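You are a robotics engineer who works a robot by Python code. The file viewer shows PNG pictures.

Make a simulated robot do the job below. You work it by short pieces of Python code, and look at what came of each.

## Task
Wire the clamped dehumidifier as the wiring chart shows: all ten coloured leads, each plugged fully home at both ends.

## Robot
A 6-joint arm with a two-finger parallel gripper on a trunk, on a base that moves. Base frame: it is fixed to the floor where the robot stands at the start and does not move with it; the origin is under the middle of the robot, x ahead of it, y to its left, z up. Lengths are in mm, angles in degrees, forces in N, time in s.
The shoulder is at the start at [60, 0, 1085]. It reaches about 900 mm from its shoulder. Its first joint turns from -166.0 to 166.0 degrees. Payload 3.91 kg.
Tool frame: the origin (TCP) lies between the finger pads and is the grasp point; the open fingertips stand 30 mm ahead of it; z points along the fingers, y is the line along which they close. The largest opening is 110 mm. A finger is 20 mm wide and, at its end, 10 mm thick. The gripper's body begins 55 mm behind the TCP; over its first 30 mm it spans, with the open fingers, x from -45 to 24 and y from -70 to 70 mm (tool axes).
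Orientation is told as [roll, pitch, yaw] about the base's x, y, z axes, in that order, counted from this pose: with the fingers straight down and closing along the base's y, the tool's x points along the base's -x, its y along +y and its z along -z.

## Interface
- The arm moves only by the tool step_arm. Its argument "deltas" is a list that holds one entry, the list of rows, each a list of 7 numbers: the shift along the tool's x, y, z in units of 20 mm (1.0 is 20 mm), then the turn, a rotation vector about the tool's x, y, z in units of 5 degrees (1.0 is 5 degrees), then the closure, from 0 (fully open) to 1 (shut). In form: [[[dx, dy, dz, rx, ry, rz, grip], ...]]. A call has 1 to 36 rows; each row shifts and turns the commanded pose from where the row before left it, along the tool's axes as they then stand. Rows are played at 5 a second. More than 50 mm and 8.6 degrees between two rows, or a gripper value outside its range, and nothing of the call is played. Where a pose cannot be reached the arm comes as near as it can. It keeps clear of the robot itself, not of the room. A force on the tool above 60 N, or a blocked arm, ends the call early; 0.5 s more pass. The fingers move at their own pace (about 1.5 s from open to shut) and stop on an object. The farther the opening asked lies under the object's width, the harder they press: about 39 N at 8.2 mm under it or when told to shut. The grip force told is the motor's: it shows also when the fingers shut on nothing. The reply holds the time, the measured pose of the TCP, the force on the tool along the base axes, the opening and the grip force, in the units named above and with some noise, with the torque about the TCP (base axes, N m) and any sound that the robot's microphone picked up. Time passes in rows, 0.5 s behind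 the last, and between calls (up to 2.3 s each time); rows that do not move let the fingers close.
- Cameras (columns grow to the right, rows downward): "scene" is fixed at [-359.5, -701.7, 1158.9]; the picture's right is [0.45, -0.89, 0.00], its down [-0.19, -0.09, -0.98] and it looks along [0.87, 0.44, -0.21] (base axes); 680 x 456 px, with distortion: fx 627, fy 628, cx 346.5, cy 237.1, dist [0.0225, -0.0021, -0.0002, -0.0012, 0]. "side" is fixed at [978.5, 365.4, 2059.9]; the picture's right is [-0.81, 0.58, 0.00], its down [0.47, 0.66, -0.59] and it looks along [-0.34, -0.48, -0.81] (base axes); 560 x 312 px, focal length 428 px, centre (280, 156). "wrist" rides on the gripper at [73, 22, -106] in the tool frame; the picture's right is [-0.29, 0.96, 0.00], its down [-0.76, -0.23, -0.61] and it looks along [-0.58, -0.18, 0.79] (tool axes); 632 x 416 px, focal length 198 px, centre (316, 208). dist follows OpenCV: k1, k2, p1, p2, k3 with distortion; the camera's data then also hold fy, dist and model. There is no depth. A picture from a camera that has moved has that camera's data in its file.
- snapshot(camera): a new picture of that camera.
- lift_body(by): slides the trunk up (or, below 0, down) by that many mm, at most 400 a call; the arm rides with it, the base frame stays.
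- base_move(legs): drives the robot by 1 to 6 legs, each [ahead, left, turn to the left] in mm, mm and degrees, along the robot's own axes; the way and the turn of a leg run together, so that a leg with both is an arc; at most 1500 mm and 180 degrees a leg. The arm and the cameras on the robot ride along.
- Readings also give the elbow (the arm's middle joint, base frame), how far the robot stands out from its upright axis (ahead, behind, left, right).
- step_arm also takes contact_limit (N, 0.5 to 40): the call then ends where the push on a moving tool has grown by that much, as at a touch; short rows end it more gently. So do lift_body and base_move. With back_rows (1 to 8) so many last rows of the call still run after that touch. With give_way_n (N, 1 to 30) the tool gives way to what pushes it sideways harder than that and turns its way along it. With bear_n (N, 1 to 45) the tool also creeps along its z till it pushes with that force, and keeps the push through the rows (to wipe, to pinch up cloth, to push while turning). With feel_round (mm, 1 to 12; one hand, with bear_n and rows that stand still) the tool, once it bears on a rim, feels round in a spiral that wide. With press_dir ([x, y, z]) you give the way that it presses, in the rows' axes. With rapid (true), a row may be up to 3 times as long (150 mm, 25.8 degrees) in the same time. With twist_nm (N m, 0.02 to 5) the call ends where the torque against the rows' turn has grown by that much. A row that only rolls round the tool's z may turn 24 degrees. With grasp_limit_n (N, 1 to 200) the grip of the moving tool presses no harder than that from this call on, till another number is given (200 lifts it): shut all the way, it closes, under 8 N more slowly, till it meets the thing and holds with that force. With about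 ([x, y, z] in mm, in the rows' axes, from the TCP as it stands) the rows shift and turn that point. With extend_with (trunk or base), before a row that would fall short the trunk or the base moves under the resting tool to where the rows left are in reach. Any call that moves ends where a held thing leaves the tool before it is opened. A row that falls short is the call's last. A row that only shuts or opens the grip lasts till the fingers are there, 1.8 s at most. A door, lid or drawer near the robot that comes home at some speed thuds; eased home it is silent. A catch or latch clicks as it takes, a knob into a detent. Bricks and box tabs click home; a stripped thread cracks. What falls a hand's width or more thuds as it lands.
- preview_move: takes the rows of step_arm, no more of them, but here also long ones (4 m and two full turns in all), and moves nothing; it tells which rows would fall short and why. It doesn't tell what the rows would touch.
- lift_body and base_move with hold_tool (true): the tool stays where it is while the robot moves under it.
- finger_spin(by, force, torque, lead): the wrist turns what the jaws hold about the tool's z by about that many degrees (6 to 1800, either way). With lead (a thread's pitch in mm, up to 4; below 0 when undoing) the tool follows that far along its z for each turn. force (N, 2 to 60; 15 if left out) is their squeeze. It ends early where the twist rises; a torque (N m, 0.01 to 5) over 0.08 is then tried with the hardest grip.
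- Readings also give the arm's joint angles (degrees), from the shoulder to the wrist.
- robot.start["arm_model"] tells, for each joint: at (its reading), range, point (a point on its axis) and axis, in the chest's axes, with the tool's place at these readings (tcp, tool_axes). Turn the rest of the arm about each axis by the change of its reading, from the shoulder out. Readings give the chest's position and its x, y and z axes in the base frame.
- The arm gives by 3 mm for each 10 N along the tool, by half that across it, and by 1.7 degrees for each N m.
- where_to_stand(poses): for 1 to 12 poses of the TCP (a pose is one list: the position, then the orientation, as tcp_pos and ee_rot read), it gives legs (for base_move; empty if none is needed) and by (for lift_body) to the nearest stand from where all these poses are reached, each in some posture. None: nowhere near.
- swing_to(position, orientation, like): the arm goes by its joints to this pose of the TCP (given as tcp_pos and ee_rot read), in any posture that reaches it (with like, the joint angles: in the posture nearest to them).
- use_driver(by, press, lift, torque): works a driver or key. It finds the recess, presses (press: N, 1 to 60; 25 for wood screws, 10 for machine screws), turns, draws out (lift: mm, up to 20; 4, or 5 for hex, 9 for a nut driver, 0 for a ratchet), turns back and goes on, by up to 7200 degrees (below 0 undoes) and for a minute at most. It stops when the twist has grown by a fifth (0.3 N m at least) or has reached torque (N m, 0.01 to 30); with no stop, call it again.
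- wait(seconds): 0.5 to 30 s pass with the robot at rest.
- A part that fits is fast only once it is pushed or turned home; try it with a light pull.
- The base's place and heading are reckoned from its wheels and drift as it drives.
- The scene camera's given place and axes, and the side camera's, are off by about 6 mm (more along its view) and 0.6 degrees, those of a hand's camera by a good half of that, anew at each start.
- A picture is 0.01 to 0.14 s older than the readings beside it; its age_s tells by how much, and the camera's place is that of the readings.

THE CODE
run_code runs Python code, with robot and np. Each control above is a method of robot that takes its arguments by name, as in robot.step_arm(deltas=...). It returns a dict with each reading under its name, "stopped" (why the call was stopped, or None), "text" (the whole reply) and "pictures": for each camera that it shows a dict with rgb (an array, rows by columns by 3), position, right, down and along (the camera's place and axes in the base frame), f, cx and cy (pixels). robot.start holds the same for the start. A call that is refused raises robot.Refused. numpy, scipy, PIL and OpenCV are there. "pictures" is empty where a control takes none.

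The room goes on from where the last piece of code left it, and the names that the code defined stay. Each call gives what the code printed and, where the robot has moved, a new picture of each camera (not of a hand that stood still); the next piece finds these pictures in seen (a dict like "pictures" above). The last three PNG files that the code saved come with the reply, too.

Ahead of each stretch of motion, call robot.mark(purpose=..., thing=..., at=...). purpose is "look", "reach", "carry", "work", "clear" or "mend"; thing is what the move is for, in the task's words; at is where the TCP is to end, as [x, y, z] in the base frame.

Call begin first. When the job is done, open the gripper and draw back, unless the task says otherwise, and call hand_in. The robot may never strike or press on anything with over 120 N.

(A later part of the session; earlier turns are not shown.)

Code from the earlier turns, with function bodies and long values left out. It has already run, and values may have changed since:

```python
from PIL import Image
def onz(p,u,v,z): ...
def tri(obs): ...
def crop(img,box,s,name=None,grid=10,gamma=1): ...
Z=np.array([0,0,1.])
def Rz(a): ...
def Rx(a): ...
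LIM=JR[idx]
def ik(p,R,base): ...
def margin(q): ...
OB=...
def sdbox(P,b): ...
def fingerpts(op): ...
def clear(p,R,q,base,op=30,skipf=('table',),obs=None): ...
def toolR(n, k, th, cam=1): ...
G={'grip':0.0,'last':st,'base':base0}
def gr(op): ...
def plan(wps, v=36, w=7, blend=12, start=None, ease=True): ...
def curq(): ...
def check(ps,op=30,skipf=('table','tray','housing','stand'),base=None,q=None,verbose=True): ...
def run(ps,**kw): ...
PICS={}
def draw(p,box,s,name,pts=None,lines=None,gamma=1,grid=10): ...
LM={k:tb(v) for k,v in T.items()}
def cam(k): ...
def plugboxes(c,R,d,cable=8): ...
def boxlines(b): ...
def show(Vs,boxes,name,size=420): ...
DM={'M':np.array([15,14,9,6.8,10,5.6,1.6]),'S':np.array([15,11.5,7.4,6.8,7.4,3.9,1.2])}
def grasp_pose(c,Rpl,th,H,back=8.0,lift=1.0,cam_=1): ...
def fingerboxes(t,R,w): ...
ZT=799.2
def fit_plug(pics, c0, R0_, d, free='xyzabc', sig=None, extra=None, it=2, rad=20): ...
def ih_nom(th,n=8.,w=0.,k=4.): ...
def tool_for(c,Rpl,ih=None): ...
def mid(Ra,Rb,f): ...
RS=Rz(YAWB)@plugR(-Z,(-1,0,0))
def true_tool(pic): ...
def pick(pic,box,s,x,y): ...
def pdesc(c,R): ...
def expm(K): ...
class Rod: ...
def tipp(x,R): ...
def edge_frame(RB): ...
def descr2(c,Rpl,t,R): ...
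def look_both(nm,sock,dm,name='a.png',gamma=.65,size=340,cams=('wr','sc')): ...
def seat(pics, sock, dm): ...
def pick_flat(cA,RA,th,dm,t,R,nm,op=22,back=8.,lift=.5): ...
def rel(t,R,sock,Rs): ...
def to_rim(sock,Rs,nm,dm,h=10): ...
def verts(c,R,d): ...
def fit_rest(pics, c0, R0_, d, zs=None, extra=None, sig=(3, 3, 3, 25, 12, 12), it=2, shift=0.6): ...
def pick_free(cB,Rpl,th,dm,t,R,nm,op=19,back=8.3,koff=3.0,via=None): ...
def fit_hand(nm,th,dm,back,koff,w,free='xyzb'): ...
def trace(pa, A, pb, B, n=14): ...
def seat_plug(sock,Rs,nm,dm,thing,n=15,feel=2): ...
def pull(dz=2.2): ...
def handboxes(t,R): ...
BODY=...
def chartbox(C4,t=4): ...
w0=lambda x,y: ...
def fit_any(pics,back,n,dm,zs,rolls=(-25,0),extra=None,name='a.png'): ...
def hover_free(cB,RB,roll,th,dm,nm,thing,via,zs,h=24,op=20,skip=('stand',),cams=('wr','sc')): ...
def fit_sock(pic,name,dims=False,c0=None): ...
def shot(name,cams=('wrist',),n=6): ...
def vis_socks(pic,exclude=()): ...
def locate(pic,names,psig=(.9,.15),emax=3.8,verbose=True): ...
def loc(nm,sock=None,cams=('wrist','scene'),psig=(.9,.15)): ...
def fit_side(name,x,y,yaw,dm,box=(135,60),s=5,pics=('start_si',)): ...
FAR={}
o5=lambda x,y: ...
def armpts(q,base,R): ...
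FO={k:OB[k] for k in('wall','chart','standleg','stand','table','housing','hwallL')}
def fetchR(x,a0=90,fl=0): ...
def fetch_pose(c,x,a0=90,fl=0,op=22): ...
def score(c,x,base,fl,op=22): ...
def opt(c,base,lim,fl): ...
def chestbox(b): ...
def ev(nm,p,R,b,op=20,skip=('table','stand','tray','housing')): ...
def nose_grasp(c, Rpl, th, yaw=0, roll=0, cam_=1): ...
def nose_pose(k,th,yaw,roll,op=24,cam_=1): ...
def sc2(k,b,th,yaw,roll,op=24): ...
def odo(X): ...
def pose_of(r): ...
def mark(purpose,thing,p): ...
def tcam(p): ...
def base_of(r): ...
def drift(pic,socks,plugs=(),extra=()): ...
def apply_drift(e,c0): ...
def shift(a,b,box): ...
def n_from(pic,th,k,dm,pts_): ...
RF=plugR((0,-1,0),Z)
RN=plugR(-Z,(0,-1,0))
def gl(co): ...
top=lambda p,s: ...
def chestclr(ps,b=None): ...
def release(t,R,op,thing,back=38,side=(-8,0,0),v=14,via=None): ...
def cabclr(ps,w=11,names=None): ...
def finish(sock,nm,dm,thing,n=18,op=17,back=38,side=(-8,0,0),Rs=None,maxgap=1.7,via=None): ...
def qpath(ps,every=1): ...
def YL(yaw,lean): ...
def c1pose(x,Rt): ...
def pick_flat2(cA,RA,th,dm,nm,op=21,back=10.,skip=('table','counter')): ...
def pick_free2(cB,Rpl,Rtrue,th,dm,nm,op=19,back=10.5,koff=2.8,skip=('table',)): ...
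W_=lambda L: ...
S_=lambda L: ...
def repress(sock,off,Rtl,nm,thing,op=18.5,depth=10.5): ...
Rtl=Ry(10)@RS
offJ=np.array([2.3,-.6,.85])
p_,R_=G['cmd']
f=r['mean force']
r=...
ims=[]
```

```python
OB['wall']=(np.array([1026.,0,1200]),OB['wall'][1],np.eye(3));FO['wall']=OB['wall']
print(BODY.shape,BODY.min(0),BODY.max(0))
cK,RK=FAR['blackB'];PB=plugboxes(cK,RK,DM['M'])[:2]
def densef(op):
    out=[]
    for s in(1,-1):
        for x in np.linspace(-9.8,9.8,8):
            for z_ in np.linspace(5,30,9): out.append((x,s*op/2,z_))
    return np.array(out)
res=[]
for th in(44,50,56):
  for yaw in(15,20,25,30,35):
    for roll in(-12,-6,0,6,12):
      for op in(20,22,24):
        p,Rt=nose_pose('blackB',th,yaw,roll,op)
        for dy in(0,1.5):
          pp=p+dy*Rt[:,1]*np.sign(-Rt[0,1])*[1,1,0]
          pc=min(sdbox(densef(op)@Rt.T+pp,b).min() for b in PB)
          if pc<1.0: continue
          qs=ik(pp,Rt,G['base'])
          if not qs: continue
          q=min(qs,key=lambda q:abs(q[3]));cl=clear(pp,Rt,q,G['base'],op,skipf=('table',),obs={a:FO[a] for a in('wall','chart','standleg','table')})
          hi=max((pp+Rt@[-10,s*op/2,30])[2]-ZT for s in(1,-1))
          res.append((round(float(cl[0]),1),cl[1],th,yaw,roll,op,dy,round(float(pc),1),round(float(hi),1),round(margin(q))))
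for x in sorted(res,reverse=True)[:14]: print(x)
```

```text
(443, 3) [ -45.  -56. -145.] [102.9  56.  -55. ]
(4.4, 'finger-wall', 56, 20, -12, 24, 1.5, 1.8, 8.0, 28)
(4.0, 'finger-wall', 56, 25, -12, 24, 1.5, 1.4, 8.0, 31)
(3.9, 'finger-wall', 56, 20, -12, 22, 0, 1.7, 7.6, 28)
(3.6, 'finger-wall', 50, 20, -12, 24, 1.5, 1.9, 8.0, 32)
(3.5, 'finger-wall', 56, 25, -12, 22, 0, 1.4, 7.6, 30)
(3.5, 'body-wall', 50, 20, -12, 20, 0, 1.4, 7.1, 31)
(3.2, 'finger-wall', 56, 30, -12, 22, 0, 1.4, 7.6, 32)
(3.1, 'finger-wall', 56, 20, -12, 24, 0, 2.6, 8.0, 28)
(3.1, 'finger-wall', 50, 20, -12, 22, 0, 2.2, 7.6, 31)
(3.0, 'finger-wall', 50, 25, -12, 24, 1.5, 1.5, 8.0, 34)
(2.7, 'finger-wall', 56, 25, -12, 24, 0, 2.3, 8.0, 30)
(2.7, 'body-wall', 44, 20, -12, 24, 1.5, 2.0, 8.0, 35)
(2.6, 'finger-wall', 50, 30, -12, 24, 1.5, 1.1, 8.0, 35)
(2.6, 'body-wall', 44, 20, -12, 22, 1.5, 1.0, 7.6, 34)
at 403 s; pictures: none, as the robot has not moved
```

```python
for x in sorted([x for x in res if x[8]<5.6],reverse=True)[:6]: print(x)
res2=[]
for th in(40,46,52,58):
  for yaw in(25,35,45,55):
    for roll in(0,-3):
      for op in(12,15):
        Rq=Rz(yaw)@RK@Rx(roll);n,kk=-Rq[:,0],Rq[:,2];Rt=toolR(n,kk,th);C=np.array([950.5,278,ZT+1.6])
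        pp=C+1.0*n+10*Rt[:,0]-30*Rt[:,2];pp=pp+Z*(ZT+.3-(fingerpts(op)@Rt.T+pp)[:,2].min())
        pc=min(sdbox(fingerpts(op)@Rt.T+pp,b).min() for b in PB+plugboxes(*FAR['brownB'],DM['M'])[:2])
        qs=ik(pp,Rt,G['base']);q=min(qs,key=lambda q:abs(q[3]));cl=clear(pp,Rt,q,G['base'],op,skipf=('table',),obs={a:FO[a] for a in('wall','chart','standleg','table')})
        res2.append((round(float(cl[0]),1),cl[1],th,yaw,roll,op,round(float(pc),1),round(margin(q))))
for x in sorted(res2,reverse=True)[:10]: print(x)
```

```text
(1.4, 'finger-wall', 56, 25, -6, 22, 0, 1.3, 4.2, 28)
(1.2, 'finger-wall', 56, 30, -6, 22, 0, 1.2, 4.2, 31)
(0.5, 'finger-wall', 56, 25, -6, 24, 0, 2.3, 4.5, 28)
(0.5, 'finger-wall', 50, 35, -6, 24, 1.5, 1.0, 4.5, 35)
(0.4, 'finger-wall', 56, 35, -6, 24, 0, 1.7, 4.5, 33)
(0.4, 'finger-wall', 56, 30, -6, 24, 0, 2.0, 4.5, 31)
(6.5, 'finger-wall', 58, 35, -3, 12, 1.7, 32)
(5.7, 'finger-wall', 58, 35, 0, 12, 0.0, 31)
(5.3, 'finger-wall', 58, 35, -3, 15, 1.6, 32)
(4.5, 'finger-wall', 58, 35, 0, 15, 0.0, 31)
(1.5, 'body-wall', 58, 25, -3, 15, 1.8, 28)
(1.5, 'body-wall', 58, 25, -3, 12, 1.7, 28)
(0.9, 'arm-chart', 52, 35, 0, 15, 1.6, 33)
(0.9, 'arm-chart', 52, 35, 0, 12, 1.6, 33)
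(-0.6, 'arm-chart', 52, 35, -3, 15, 2.3, 34)
(-0.6, 'arm-chart', 52, 35, -3, 12, 3.1, 34)
at 403 s; pictures: none, as the robot has not moved
```

```python
pK,RKt=nose_pose('blackB',56,22,-10,22);print(sc2('blackB',G['base'],56,22,-10,22),pK)
t,R=G['cmd'];hvK=pK+[-9,10,24]
wps=[(np.array([550,-120,960.]),YL(5,-30),gr(20)),(np.array([575,40,1005.]),YL(28,4),gr(22)),(np.array([585,300,1000.]),YL(74,30),gr(22)),(np.array([700,450,945.]),YL(108,50),gr(22)),(np.array([850,450,890.]),RKt,gr(22)),(pK+[-32,70,32],RKt,gr(22)),(hvK,RKt,gr(22))]
ps=plan(wps,v=44,w=7,blend=24);print(check(ps,op=22,skipf=('table','counter')),chestclr(ps))
for i in range(len(ps)-9,len(ps)): ev(str(i),ps[i][0],ps[i][1],G['base'],22,skip=('table','counter'))
```

```text
(np.float64(2.9530952116544995), 'finger-wall', array([-23.2,  89.6,  40.3, -65.9,  65.5, -45. ])) [940.9 319.  828.4]
rows 30 margin 32 maxjump 13 clear (12.0, 'finger-wall', 29) qend [-24.4  85.6  44.5 -65.4  66.3 -44.4]
True 108
21 [-45.6  62.3  75.5 -44.1  76.4 -36.3] 39 59.3 finger-chart chest 227
22 [-43.9  67.   69.2 -48.3  76.4 -37.1] 39 60.0 finger-chart chest 260
23 [-41.6  71.9  62.1 -52.4  76.1 -37.6] 39 82.8 finger-chart chest 294
24 [-39.4  77.   54.4 -56.1  75.9 -38.7] 39 91.9 body-counter chest 326
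25 [-36.3  81.   48.7 -58.9  74.6 -40.4] 37 75.6 body-counter chest 352
26 [-32.5  83.8  45.2 -60.9  72.4 -42.5] 34 50.8 finger-wall chest 373
27 [-28.5  85.3  43.8 -63.   69.6 -43.8] 33 28.3 finger-wall chest 390
28 [-25.7  85.5  44.3 -64.7  67.3 -44.2] 32 16.7 finger-wall chest 398
29 [-24.4  85.6  44.5 -65.4  66.3 -44.4] 32 12.0 finger-wall chest 402
at 403 s; pictures: none, as the robot has not moved
```

```python
mark('reach','black lead',pK);r=run(ps[:26]);r=run(ps[26:]+[ps[-1]],contact_limit=4) if False else run(ps[26:]+[ps[-1]])
shot('k1',('wrist','scene','side'));t,R=true_tool('k1_wr');G['cmd']=(t,R);print(t-hvK)
c,Rr,e,Vs,B=fit_plug(['k1_wr'],*FAR['blackB'],DM['M'],free='xyc',extra=fingerboxes(t,R,22),sig=[5,5,5,5,5,5],it=3);pdesc(c,Rr);print(c-FAR['blackB'][0],e)
o=fit_plug(['k1_wr'],*FAR['brownA'],DM['M'],free='xy',extra=fingerboxes(t,R,22),sig=[5,5,5,5,5,5],it=3);print(o[0]-FAR['brownA'][0],o[2])
draw(cam('k1_wr'),(240,110,400,260),6,'a.png',lines=[l for b in B[:2] for l in boxlines(b)]+[np.array([[976,v_,ZT] for v_ in np.arange(0,400,20)])],gamma=.7);
```

```text
t 408.3 tcp [864.5 434.  882.6] err [0.2 0.9 0. ] 0.32 F [ 0.5 -0.7 -0.6] w 21.9 0.1 stop None ["joints allow a turn about the tool's z of: [210.0, -130.0]"]
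t 410.3 tcp [932.2 329.8 853.2] err [0.3 0.7 0.8] 0.43 F [-0.3 -0.5 -0.3] w 21.9 0.1 stop None ["joints allow a turn about the tool's z of: [210.0, -120.0]"]
[ 0.8 -0.4 -0.7]
shoulder [952.13, 310.26, 804.1] heading 89.6 dip -0.0 roll 0.0 k [0.0, 0.0, 1.0]
[ 0.5 -1.3  0. ] 0.885919659236675
[-1.2 -1.9  0. ] 1.550135299316464
at 410 s; pictures: scene, wrist, side, a.png
```

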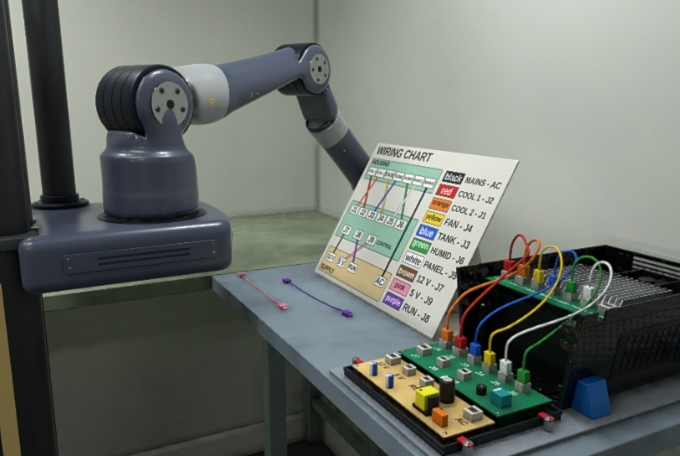

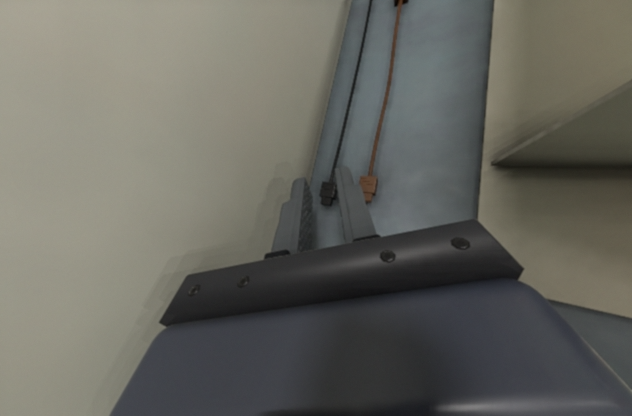

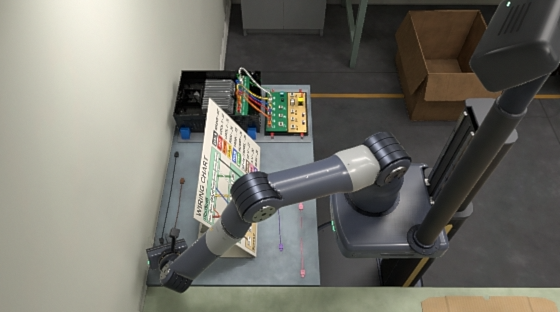

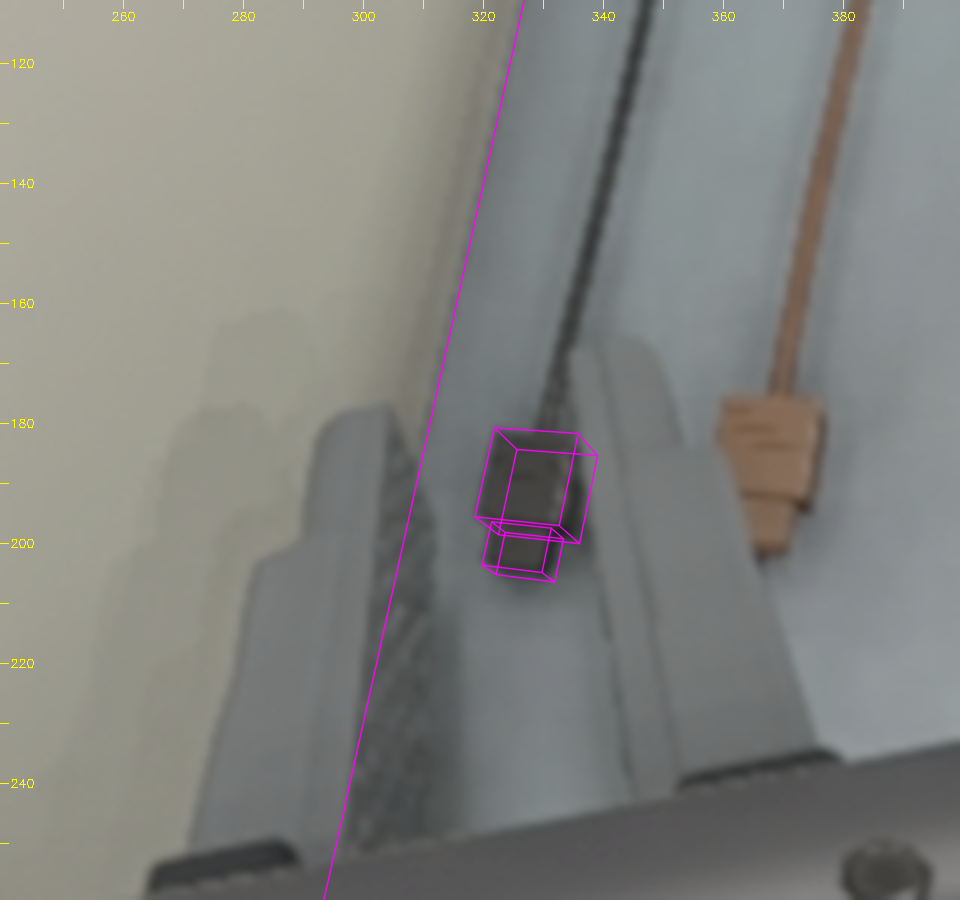

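```python
FAR['blackB']=(c,Rr);pK,RKt=nose_pose('blackB',56,23,-10,22)
ps=plan([(pK+[-1.5,1.5,11],RKt,gr(22)),(pK+[0,0,3],RKt,gr(22))],v=5,blend=3)+[(pK+[0,0,d_],RKt,gr(22)) for d_ in(1.6,.6,0,0)]
print(min(min(sdbox(fingerpts(22)@b.T+a,bx).min() for bx in plugboxes(*FAR['brownB'],DM['M'])[:2]) for a,b,g in ps),min(min(sdbox(densef(22)@b.T+a,bx).min() for bx in plugboxes(*FAR['blackB'],DM['M'])[:2]) for a,b,g in ps))
r=run(ps,contact_limit=2.0)
shot('k2',('wrist',));t,R=true_tool('k2_wr');print(t-pK,[(t+R@[-10,s*11,30])[2] for s in(1,-1)])
c,Rr,e,Vs,B=fit_plug(['k2_wr'],*FAR['blackB'],DM['M'],free='xyc',extra=fingerboxes(t,R,22),sig=[4,4,4,5,5,5]);pdesc(c,Rr);print(e,R.T@(c-7*Rr[:,0]-t));show(Vs,B[:2]+B[3:5],'a.png',420);
```

```text
4.216905986249583 1.081351346321898
t 412.9 tcp [942.5 318.8 831.5] err [1.2 1.1 3.1] 0.33 F [ 0.4  0.2 -0.3] w 21.9 0.1 stop None ["joints allow a turn about the tool's z of: [210.0, -120.0]"]
[0.1 1.3 2.4] [np.float64(804.2578012404192), np.float64(808.0725201414933)]
shoulder [952.8, 310.62, 804.1] heading 88.1 dip -0.0 roll 0.0 k [0.0, 0.0, 1.0]
1.0587723540478224 [-12.2   0.2  30.5]
at 413 s; pictures: scene, wrist, side, a.png
```

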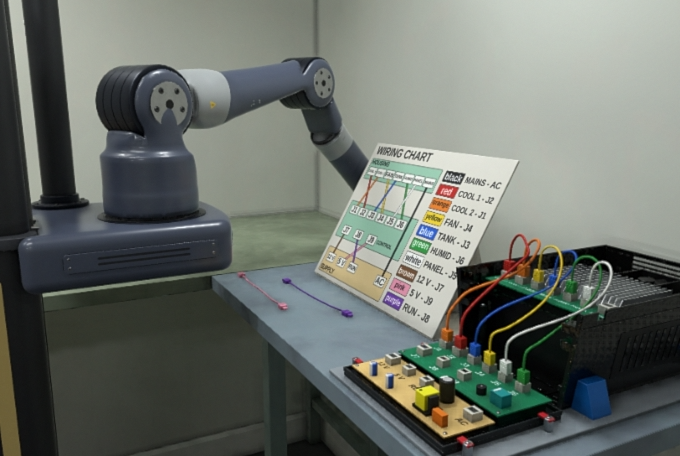

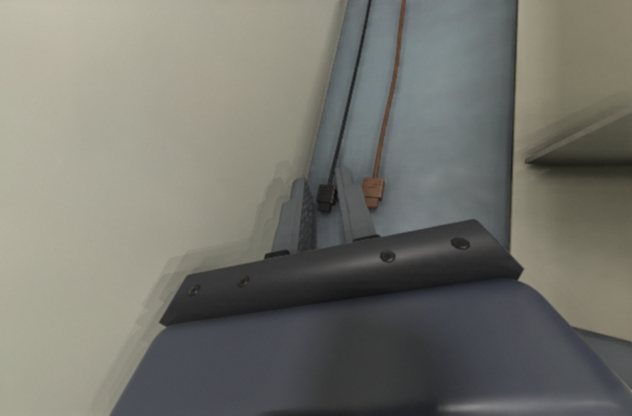

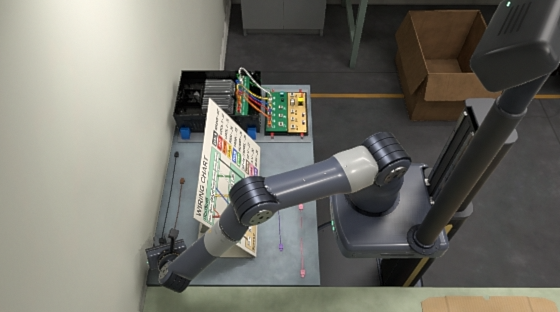

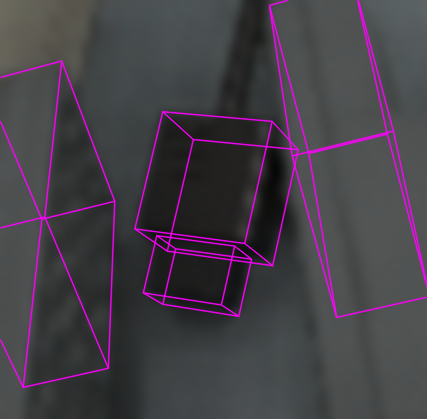

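```python
G['cmd']=(t,R);hz=R[:,2]*[1,1,0];hz/=np.linalg.norm(hz)
r=run([(t+hz*min(1.5,d_)-[0,0,d_],R,gr(22)) for d_ in(1,2,2.7,3.3,3.9,4.5,5)],contact_limit=2.0)
p0_,R_=G['cmd'];up=[0,0,.3] if r['stopped'] else [0,0,0]
r=run([(p0_+up,R_,1.0)]*2)
shot('k3',('wrist',));t,R=true_tool('k3_wr');G['cmd']=(t,R);print([(t+R@[-10,s*7,30])[2] for s in(1,-1)])
crop(PICS['k3_wr']['rgb'],(280,150,370,240),8,'a.png',gamma=.55);
```

```text
t 414.9 tcp [941.6 316.6 827.8] err [-0.5 -1.2  2. ] 0.31 F [-0.6 -0.2  0.3] w 21.9 0.4 stop stopped in row 7: the force on the tool changed by as much as was asked; the commanded pose now lies on the row's line, as far along as the tool got ["joints allow a turn about the tool's z of: [210.0, -120.0]", "stopped in row 7: the force on the tool changed by as much as was asked; the commanded pose now lies on the row's line, as far along as the tool got"]
t 415.6 tcp [941.4 317.4 828. ] err [-0.2  0.8 -0.1] 0.28 F [-0.5 -1.   2.6] w 13.2 39.1 stop None ["joints allow a turn about the tool's z of: [210.0, -120.0]"]
[np.float64(801.34898307726), np.float64(803.753811961354)]
at 416 s; pictures: scene, wrist, side, a.png
```

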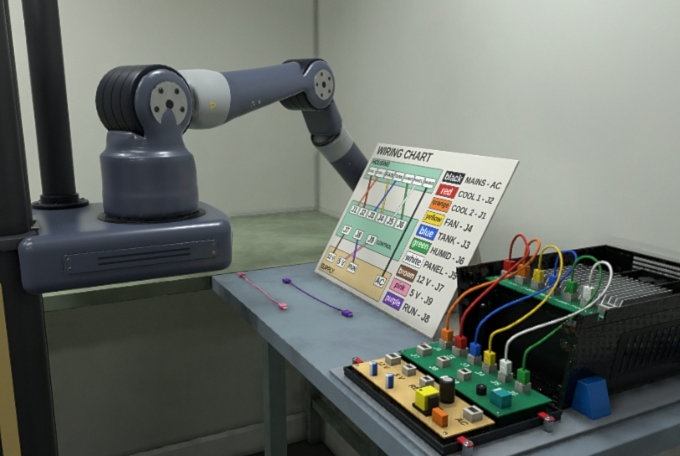

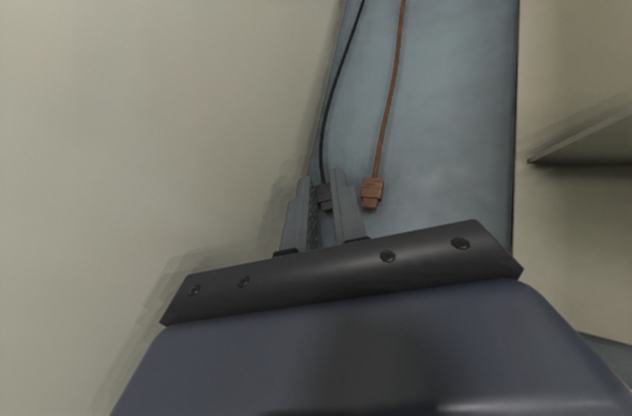

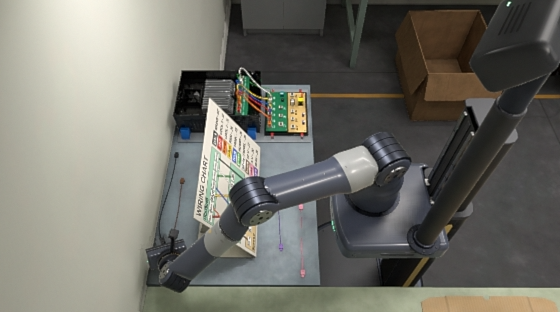

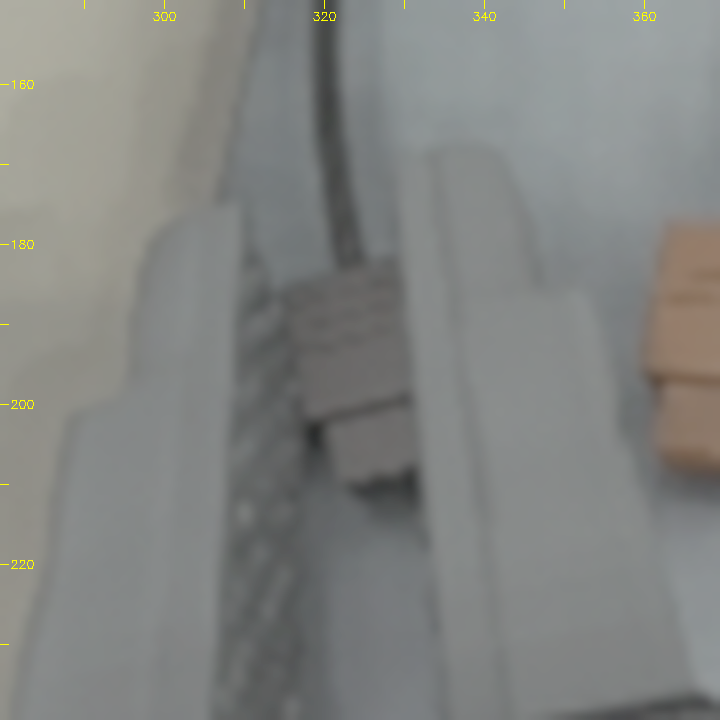

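```python
C1=t+R@[-10,0,30]
W=[(C1+[-4,14,10],R),((938,420,814),mid(R,YL(113,55),.5)),((905,520,814),YL(122,55)),((830,598,814),YL(143,55)),((722,632,811),YL(158,56)),((708,636,804),YL(159,56))]
ps=plan([c1pose(a,b)+(1.0,) for a,b in W],v=28,w=6,blend=18)
if check(ps,op=13,skipf=('table','counter')):
    print(chestclr(ps));mark('carry','black lead',ps[-1][0]);r=run(ps+[ps[-1]])
    shot('k4',('wrist','scene','side'))
```

```text
rows 19 margin 4 maxjump 10 clear (5.0, 'body-wall', 0) qend [-64.2  81.3  62.6 -71.2  60.8 -42.3]
289
t 420.0 tcp [687.  638.9 829.2] err [-3.  -4.   0.1] 0.25 F [-0.1  0.1 -0.4] w 13.2 38.6 stop None ["joints allow a turn about the tool's z of: [210.0, -130.0]"]
at 420 s; pictures: scene, wrist, side
```

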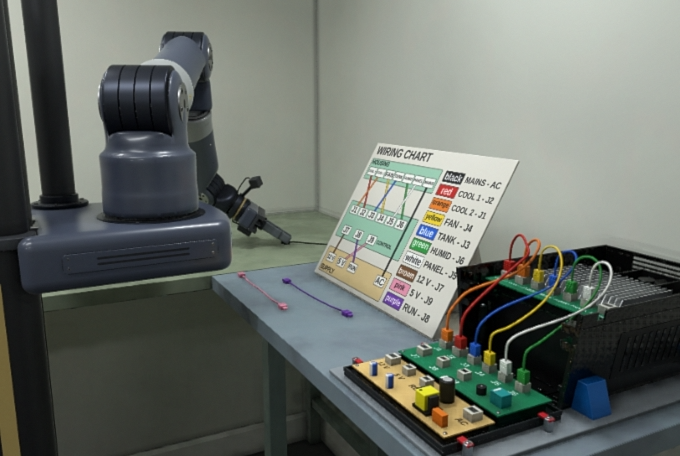

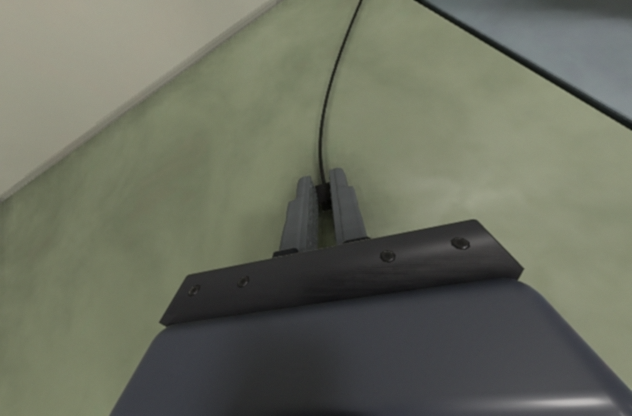

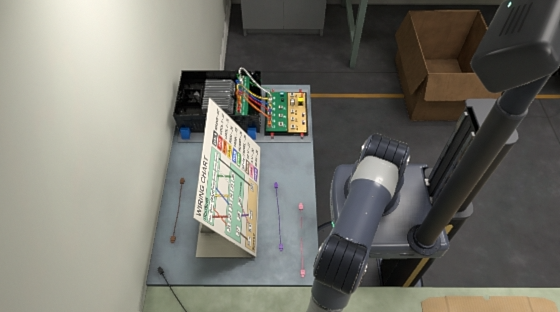

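```python
print(LIM,curq())
p_=cam('k4_si');X=onz(p_,160.5,270,804);X2=onz(p_,168.5,284,800.8);print(X,X2)
hd=np.degrees(np.arctan2(*(X-X2)[1::-1]))
outs=[fit_plug(['k4_si'],X+(3.5+dx)*Rz(hd)[:,0],Rz(hd),DM['M'],free='xyc',sig=[5,5,5,8,8,8],it=3) for dx in(-4,0,4)]
best=min(outs,key=lambda o:o[2]);pdesc(*best[:2]);cA,RA=best[:2];show(best[3],best[4][:2],'a.png',400)
for th,back in((50,11),(54,10),(47,12)):
    for yaw in(0,5):
        pg,Rg=grasp_pose(cA,Rz(yaw)@RA,th,9.8,back,.5);ev(f'{th} {yaw}',pg,Rg,G['base'],22,skip=('table','counter'))
for th,back in((50,11),(54,10),(47,12)):
    ih=ih_nom(th,back,0,4.2)
    for s_ in('AC','MAINS'): ev(f'{s_} {th}',*tool_for(LM[s_],RS,ih),G['base'],18,skip=('table','tray','housing'))
```

```text
[[-164.  164.]
 [ -84.  118.]
 [   2.  152.]
 [-164.  164.]
 [-115.  115.]
 [-172.  172.]] [-64.2  80.3  65.1 -72.2  60.3 -40.4]
[937.  398.6 804. ] [907.5 440.4 800.8]
shoulder [940.94, 395.34, 804.0] heading -54.1 dip -0.0 roll 0.0 k [0.0, 0.0, 1.0]
50 0 [-30.6  89.   37.3 -57.8  64.5 -62.8] 29 17.0 finger-wall chest 399
50 5 [-30.5  86.7  43.2 -61.5  59.2 -61.7] 31 18.0 finger-wall chest 391
54 0 [-31.5  90.7  36.1 -61.4  66.8 -60.4] 27 17.0 finger-wall chest 398
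54 5 [-31.4  88.2  42.4 -65.4  61.5 -58.7] 30 18.0 finger-wall chest 390
47 0 [-29.9  87.9  38.1 -54.9  62.9 -64.8] 30 17.1 finger-wall chest 400
47 5 [-29.7  85.6  43.7 -58.4  57.6 -64.2] 32 18.1 finger-wall chest 393
AC 50 [  83.4   71.3   68.2   55.8   50.4 -123.3] 47 0.1 finger-trafo chest 322
MAINS 50 [ 64.6  67.6  55.6  49.9  48.8 -95.1] 50 8.1 finger-hwallR chest 356
AC 54 [  82.1   70.2   68.3   51.2   48.2 -118.7] 48 0.2 finger-trafo chest 322
MAINS 54 [ 63.5  67.3  54.1  43.5  49.2 -89.1] 51 8.1 finger-hwallR chest 357
AC 47 [  84.4   72.2   68.    59.    52.2 -126.5] 46 0.1 finger-trafo chest 322
MAINS 47 [ 65.4  67.9  56.6  54.7  48.9 -99.6] 50 8.0 finger-hwallR chest 355
at 420 s; pictures: a.png
```

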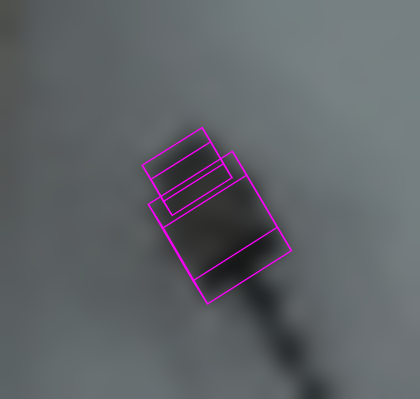

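```python
a_=crop(PICS['y9r_wr']['rgb'],(100,10,290,160),5,gamma=.6);b_=crop(PICS['g7r_wr']['rgb'],(215,0,405,150),5,gamma=.6)
Image.fromarray(np.hstack([a_,b_])).save('a.png')
Image.fromarray(np.hstack([crop(PICS['k4_sc']['rgb'],(405,370,490,440),12,gamma=.6),crop(PICS['r26_wr']['rgb'],(15,50,205,190),6,gamma=.6)[:,:1000]])).save('b.png')
```

```text
at 420 s; pictures: a.png
```

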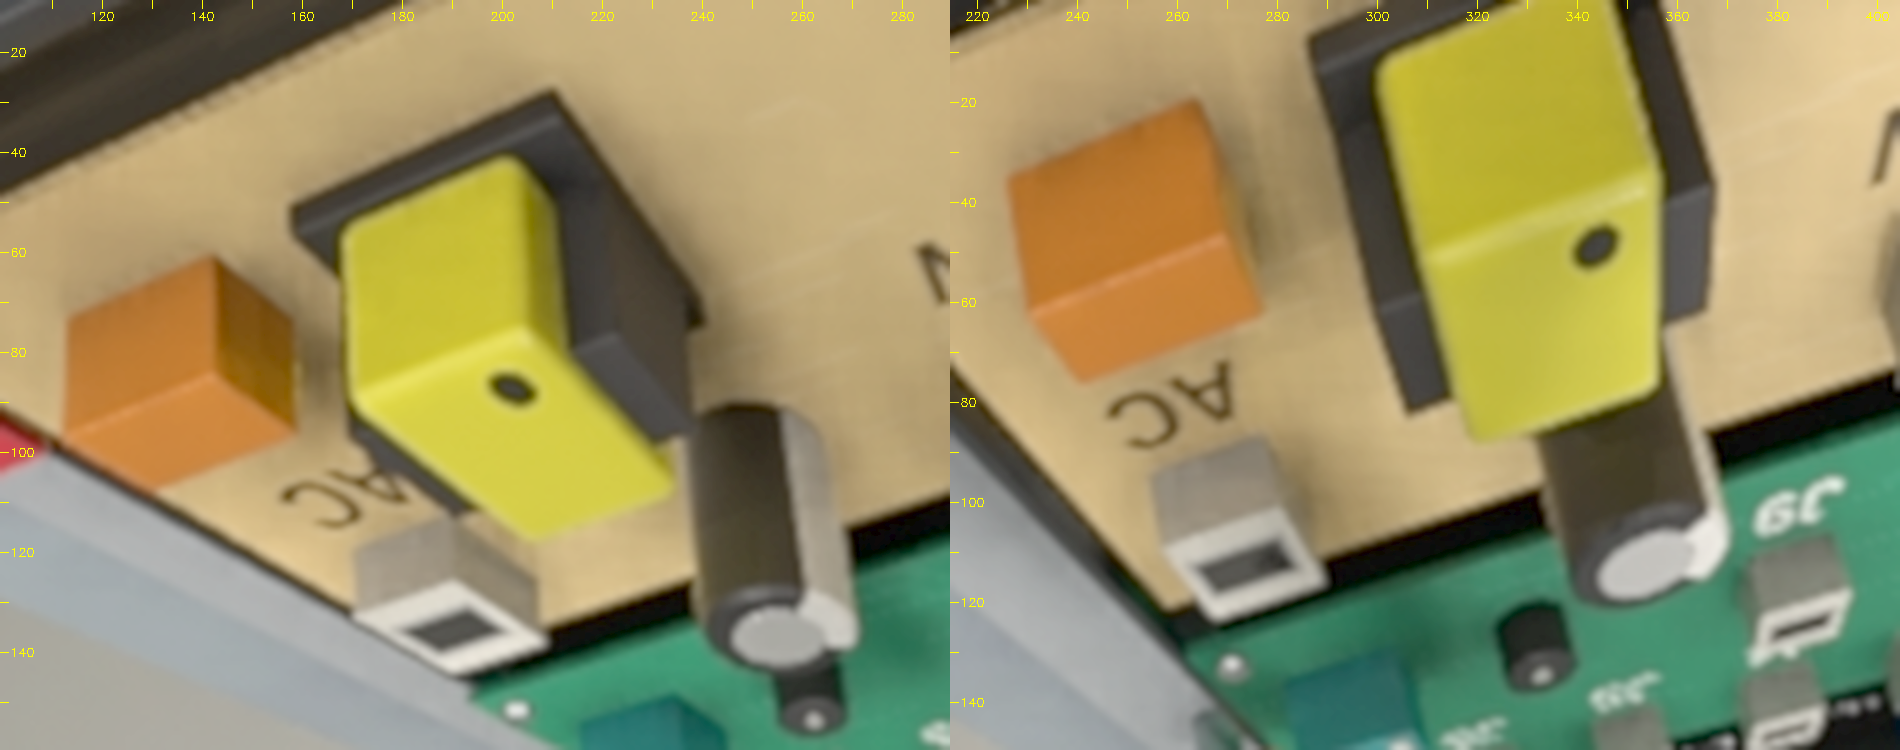

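```python
for nm,a_,b_ in(('yel RR',(535,540),(525,440)),('yel FR',(355,405),(478,262)),('yel RL',(674,490),(710,385)),('core RR',(455,515),(457,415)),('core FR',(352,435),(433,312)),('core FL',(614,335),(762,185)),('orange RL',(298,432),(313,313)),('orange FL',(213,373),(275,233)),('cap',(778,636),(695,565)),('AC',(455,628),(293,565))):
    print(nm,*tri([pick('y9r_wr',(100,10),5,*a_),pick('g7r_wr',(215,0),5,*b_)]))
```

```text
yel RR [ 505.3 -271.2  843.4] [0.1, 0.1]
yel FR [ 485.4 -271.2  844.2] [0.0, 0.0]
yel RL [ 504.  -254.1  845. ] [0.2, 0.2]
core RR [ 501.  -276.5  841.9] [0.1, 0.1]
core FR [ 489.2 -275.5  842.7] [0.2, 0.2]
core FL [ 489.8 -249.5  842.1] [0.1, 0.1]
orange RL [ 492.9 -285.9  835.1] [0.0, 0.0]
orange FL [ 485.3 -285.9  835.2] [0.0, 0.0]
cap [ 527.  -256.4  847.3] [0.1, 0.1]
AC [ 527.9 -302.6  830.6] [0.1, 0.1]
at 420 s; pictures: none, as the robot has not moved
```

```python
I3=np.eye(3)
OB['trafo']=(np.array([495,-262.7,833.]),np.array([11,14,12.]),I3);OB['cap']=(np.array([527,-256.4,834.]),np.array([7,7,13.5]),I3)
OB['ocap']=(np.array([489,-294,828.]),np.array([4.5,8.5,7.3]),I3);OB['relay']=(np.array([567,-300,834.]),np.array([9,10,7.]),I3)
def setdown_to(cA,RA,th,dm,back,nm,thing,midp,dmax=6.):
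    p_,R_=G['cmd'];r=run([(p_-[0,0,d_],R_,1.0) for d_ in(1.5,2.7,3.6,4.4,5.2,dmax)],contact_limit=2.5)
    p_,R_=G['cmd'];pg,Rg=grasp_pose(cA,RA,th,dm[2],back,.5);hv=pg+24*(.6*Z-.5*Rg[:,2]);bk=-RA[:,0]
    mark('reach',thing,pg)
    ps=[(p_+[0,0,.4],R_,gr(23))]+plan([(p_-4*R_[:,2]+[0,0,24],R_,gr(23)),(midp,mid(R_,Rg,.6),gr(23)),(hv+28*bk+[0,0,8],Rg,gr(23)),(hv,Rg,gr(23))],v=30,w=6,blend=12)
    ps=[(a,b,gr(23)) for a,b,c_ in ps]
    assert check(ps,op=23,skipf=('table','counter'))
    run(ps[:1]);r=run(ps[1:]+[ps[-1]])
    shot(nm,('wrist','scene','side'));t,R=true_tool(nm+'_wr');G['cmd']=(t,R)
    outs=[fit_plug([nm+'_wr'],cA+dx*RA[:,0],RA,dm,free='xyc',extra=fingerboxes(t,R,23),sig=[4,4,4,8,8,8],it=3) for dx in(-4,0,4)]
    c,Rr,e,Vs,B=min(outs,key=lambda o:o[2]);pdesc(c,Rr);print(e);show(Vs,B[:2],'a.png',420);return c,Rr
cA,RA=setdown_to(cA,RA,52,DM['M'],11,'k5','black lead',(805,535,875))
```

```text
t 421.2 tcp [688.4 638.9 826.4] err [-1.6 -4.   3.3] 0.25 F [-0.7  0.8  0.5] w 13.2 39.0 stop stopped in row 3: the force on the tool changed by as much as was asked; the commanded pose now lies on the row's line, as far along as the tool got ["joints allow a turn about the tool's z of: [210.0, -130.0]", "stopped in row 3: the force on the tool changed by as much as was asked; the commanded pose now lies on the row's line, as far along as the tool got"]
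rows 15 margin 31 maxjump 5 clear (22.3, 'body-counter', 0) qend [-32.   86.7  39.5 -59.1  66.5 -61.5]
t 421.8 tcp [688.2 638.9 827.2] err [-0.2 -0.   0.4] 0.06 F [ 0.7  0.5 -0.3] w 23.2 0.1 stop None ["joints allow a turn about the tool's z of: [210.0, -130.0]"]
t 424.9 tcp [917.9 426.7 848. ] err [-0.8  0.6  0.3] 0.19 F [-0.3 -0.4 -0.1] w 23.2 0.2 stop None ["joints allow a turn about the tool's z of: [230.0, -110.0]"]
shoulder [942.15, 397.56, 804.0] heading -54.9 dip -0.0 roll 0.0 k [0.0, 0.0, 1.0]
0.8327763796742158
at 425 s; pictures: scene, wrist, side, a.png
```

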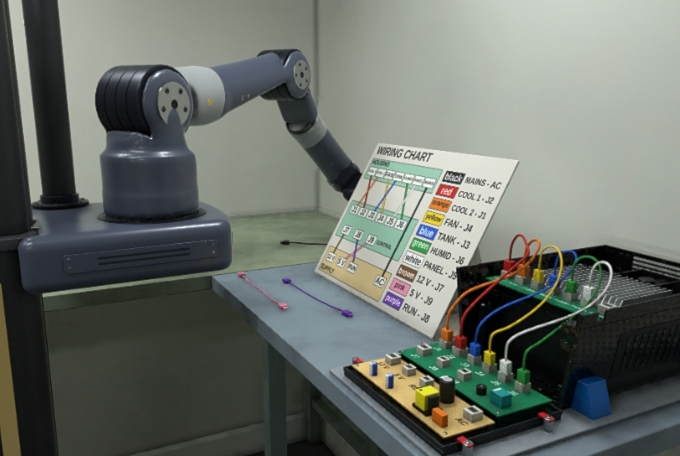

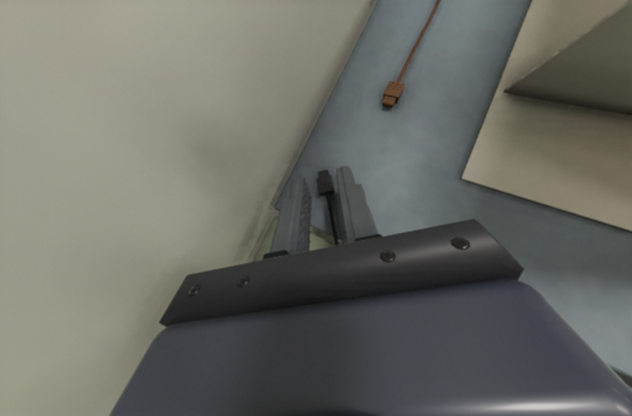

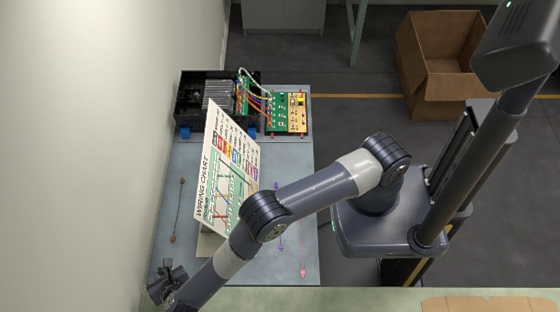

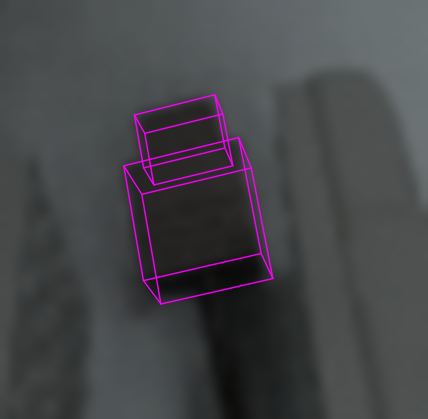

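```python
IH=pick_flat2(cA,RA,52,DM['M'],'k6',op=22,back=11.2)
crop(PICS['k6_wr']['rgb'],(285,150,365,230),8,'b.png',gamma=.5);
```

```text
rows 7 margin 27 maxjump 2 clear (16.0, 'finger-wall', 6) qend [-31.3  90.6  34.8 -58.8  66.9 -62.2]
t 427.2 tcp [927.1 420.8 826.1] err [ 1.4 -0.2  2.9] 0.4 F [-0.3 -0.4  0.2] w 23.1 0.0 stop stopped in row 9: the force on the tool changed by as much as was asked; the commanded pose now lies on the row's line, as far along as the tool got ["joints allow a turn about the tool's z of: [230.0, -110.0]", "stopped in row 9: the force on the tool changed by as much as was asked; the commanded pose now lies on the row's line, as far along as the tool got"]
open fit 0.9 C1 z 798.3
theta 52.0 shoulder from C1 [11.08, -0.42, 4.3] y in plug axes [0.002, -1.0, 0.0]
t 428.0 tcp [924.9 419.7 826. ] err [-2.1 -1.2 -0.5] 0.24 F [ 0.   0.  -0.5] w 13.2 39.0 stop None ["joints allow a turn about the tool's z of: [230.0, -110.0]"]
at 428 s; pictures: scene, wrist, side, a.png, b.png
```

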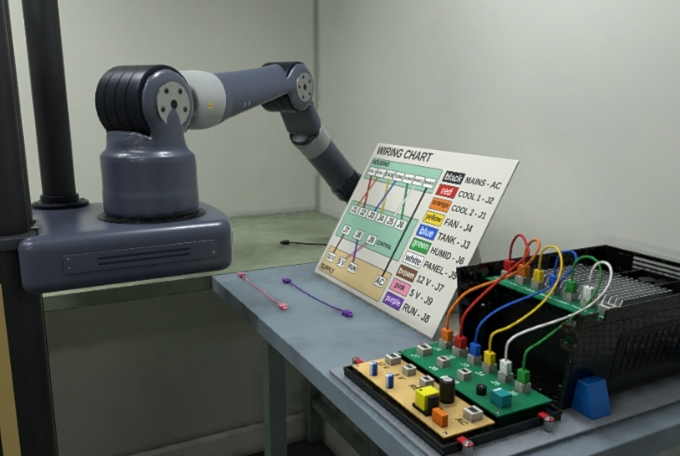

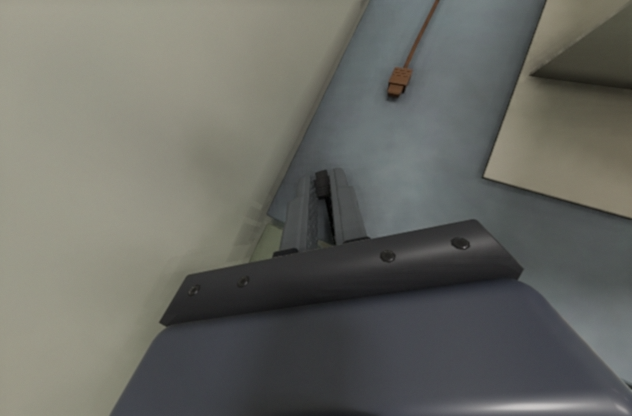

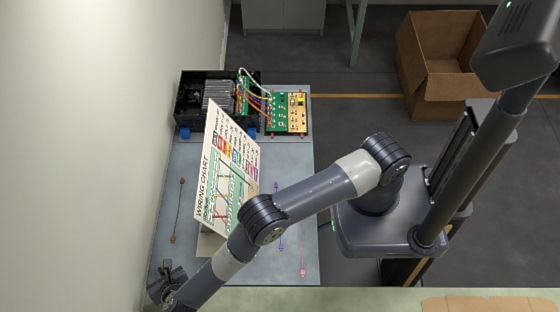

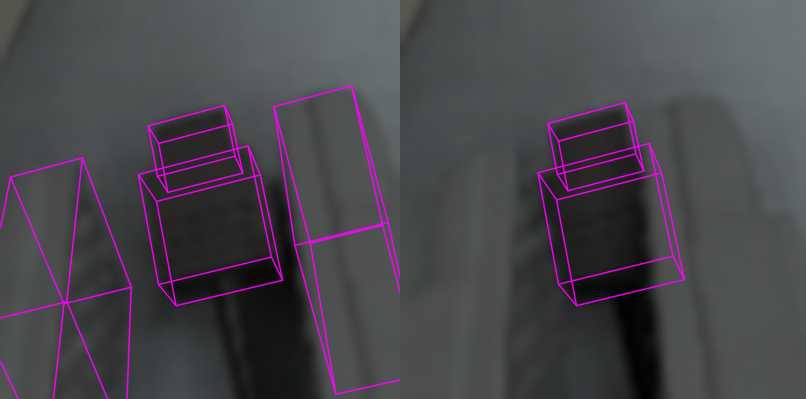

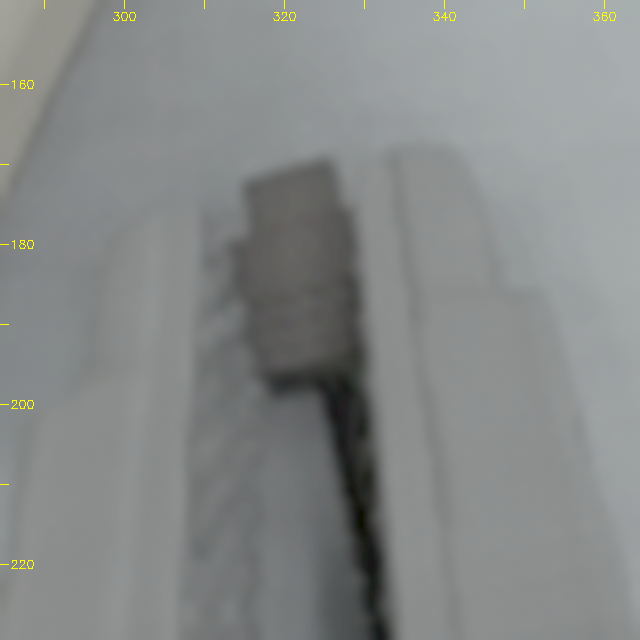

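```python
t,R=G['cmd'];c,Rp=t+R@IH[0],R@IH[1]
W=[(c+[-10,12,22],Rp),((880,440,950),Rp),((790,470,1125),mid(Rp,RF,.3)),((660,440,1140),mid(Rp,RF,.8)),((570,350,1138),mid(RF,RN,.1)),((556,150,1112),mid(RF,RN,.5)),((548,10,1085),mid(RF,RN,.9)),((545,-75,1072),RN)]
ps=plan([tool_for(a,b)+(1.0,) for a,b in W],v=34,w=7,blend=24)
ok=check(ps,op=13,skipf=('table','counter'));print(chestclr(ps))
if ok:
    mark('carry','black lead',tool_for(LM['AC'],RS)[0]);r=run(ps+[ps[-1]])
    shot('k7',('wrist','scene','side'))
```

```text
rows 35 margin 10 maxjump 14 clear (23.5, 'finger-wall', 0) qend [  62.6   41.7   74.4   17.    98.  -154.8]
150
t 436.1 tcp [ 544.8  -98.9 1102.2] err [-0.2 -1.5  1.6] 0.33 F [-0.   0.4  0.1] w 13.2 39.1 stop None ["joints allow a turn about the tool's z of: [320.0, -10.0]"]
at 441 s; pictures: scene, wrist, side
```

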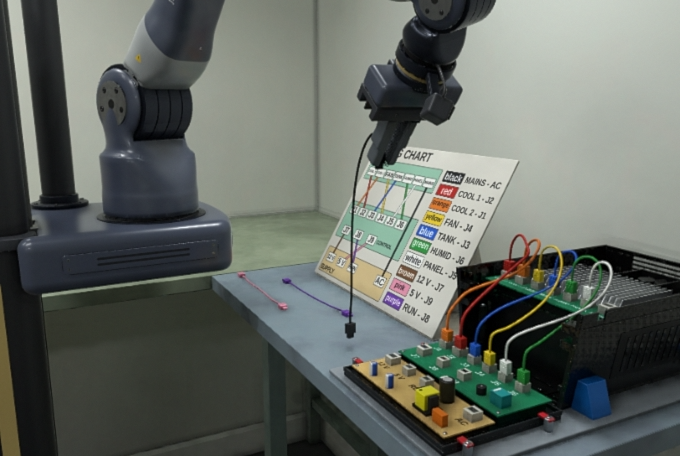

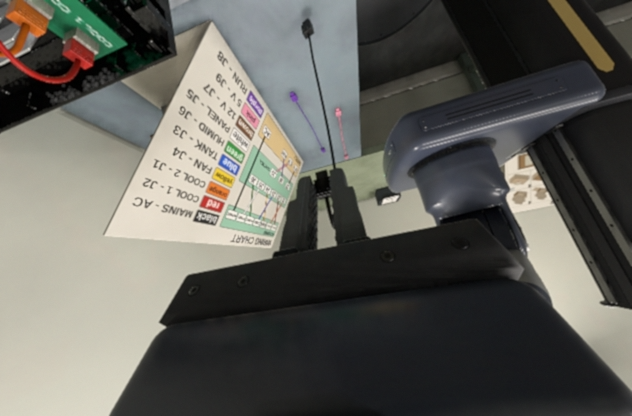

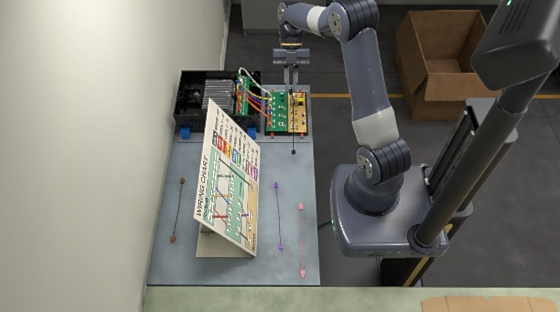

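```python
t,R=true_tool('k7_wr');G['cmd']=(t,R)
print(tri([(cam('k7_wr'),307,19),(cam('k7_sc'),350,338)]),t+R@IH[0])
W=[((549,-88,1052),RN),((556,-165,1008),RN),((552,-245,940),mid(RN,RS,.15)),((535,-297,892),mid(RN,RS,.8)),(LM['AC']+[-1,-1,26],RS)]
ps=plan([tool_for(a,b)+(1.0,) for a,b in W],v=24,w=6,blend=16)
ok=check(ps,op=13,skipf=('table',));print(chestclr(ps),cabclr(ps))
if ok:
    r=run(ps+[ps[-1]])
    t,R=loc('k8','AC',('wrist','scene','side'));rel(t,R,'AC',RS);G['cmd']=(t,R);look_both('k8','AC',DM['M'],gamma=.5)
```

```text
(array([528. , -24.5, 814.4]), [0.8, 0.8]) [ 543.8  -73.6 1072.3]
rows 24 margin 13 maxjump 5 clear (17.1, 'finger-trafo', 23) qend [  82.9   67.7   69.4   52.2   50.5 -119.1]
197 {'red': (106.4, 8), 'orange': (104.6, 8), 'blue': (89.2, 10), 'white': (72.7, 14)}
t 445.9 tcp [ 502.1 -305.   887.9] err [-1.6 -1.8  2.1] 0.4 F [-0.4 -0.7  0.3] w 13.2 39.0 stop None ["joints allow a turn about the tool's z of: [290.0, -50.0]"]
pose error [-0.75, 0.53, -1.0, -0.04, 0.03, 0.12] n 8 of 11 res [0.5, 0.3, 0.3, 0.2, 0.1, 1.6, 1.1, 0.2]
AC plug - socket [-1.54, -1.35, 27.08] [ 0.2 -0.  -0.2]
at 446 s; pictures: scene, wrist, side, a.png
```

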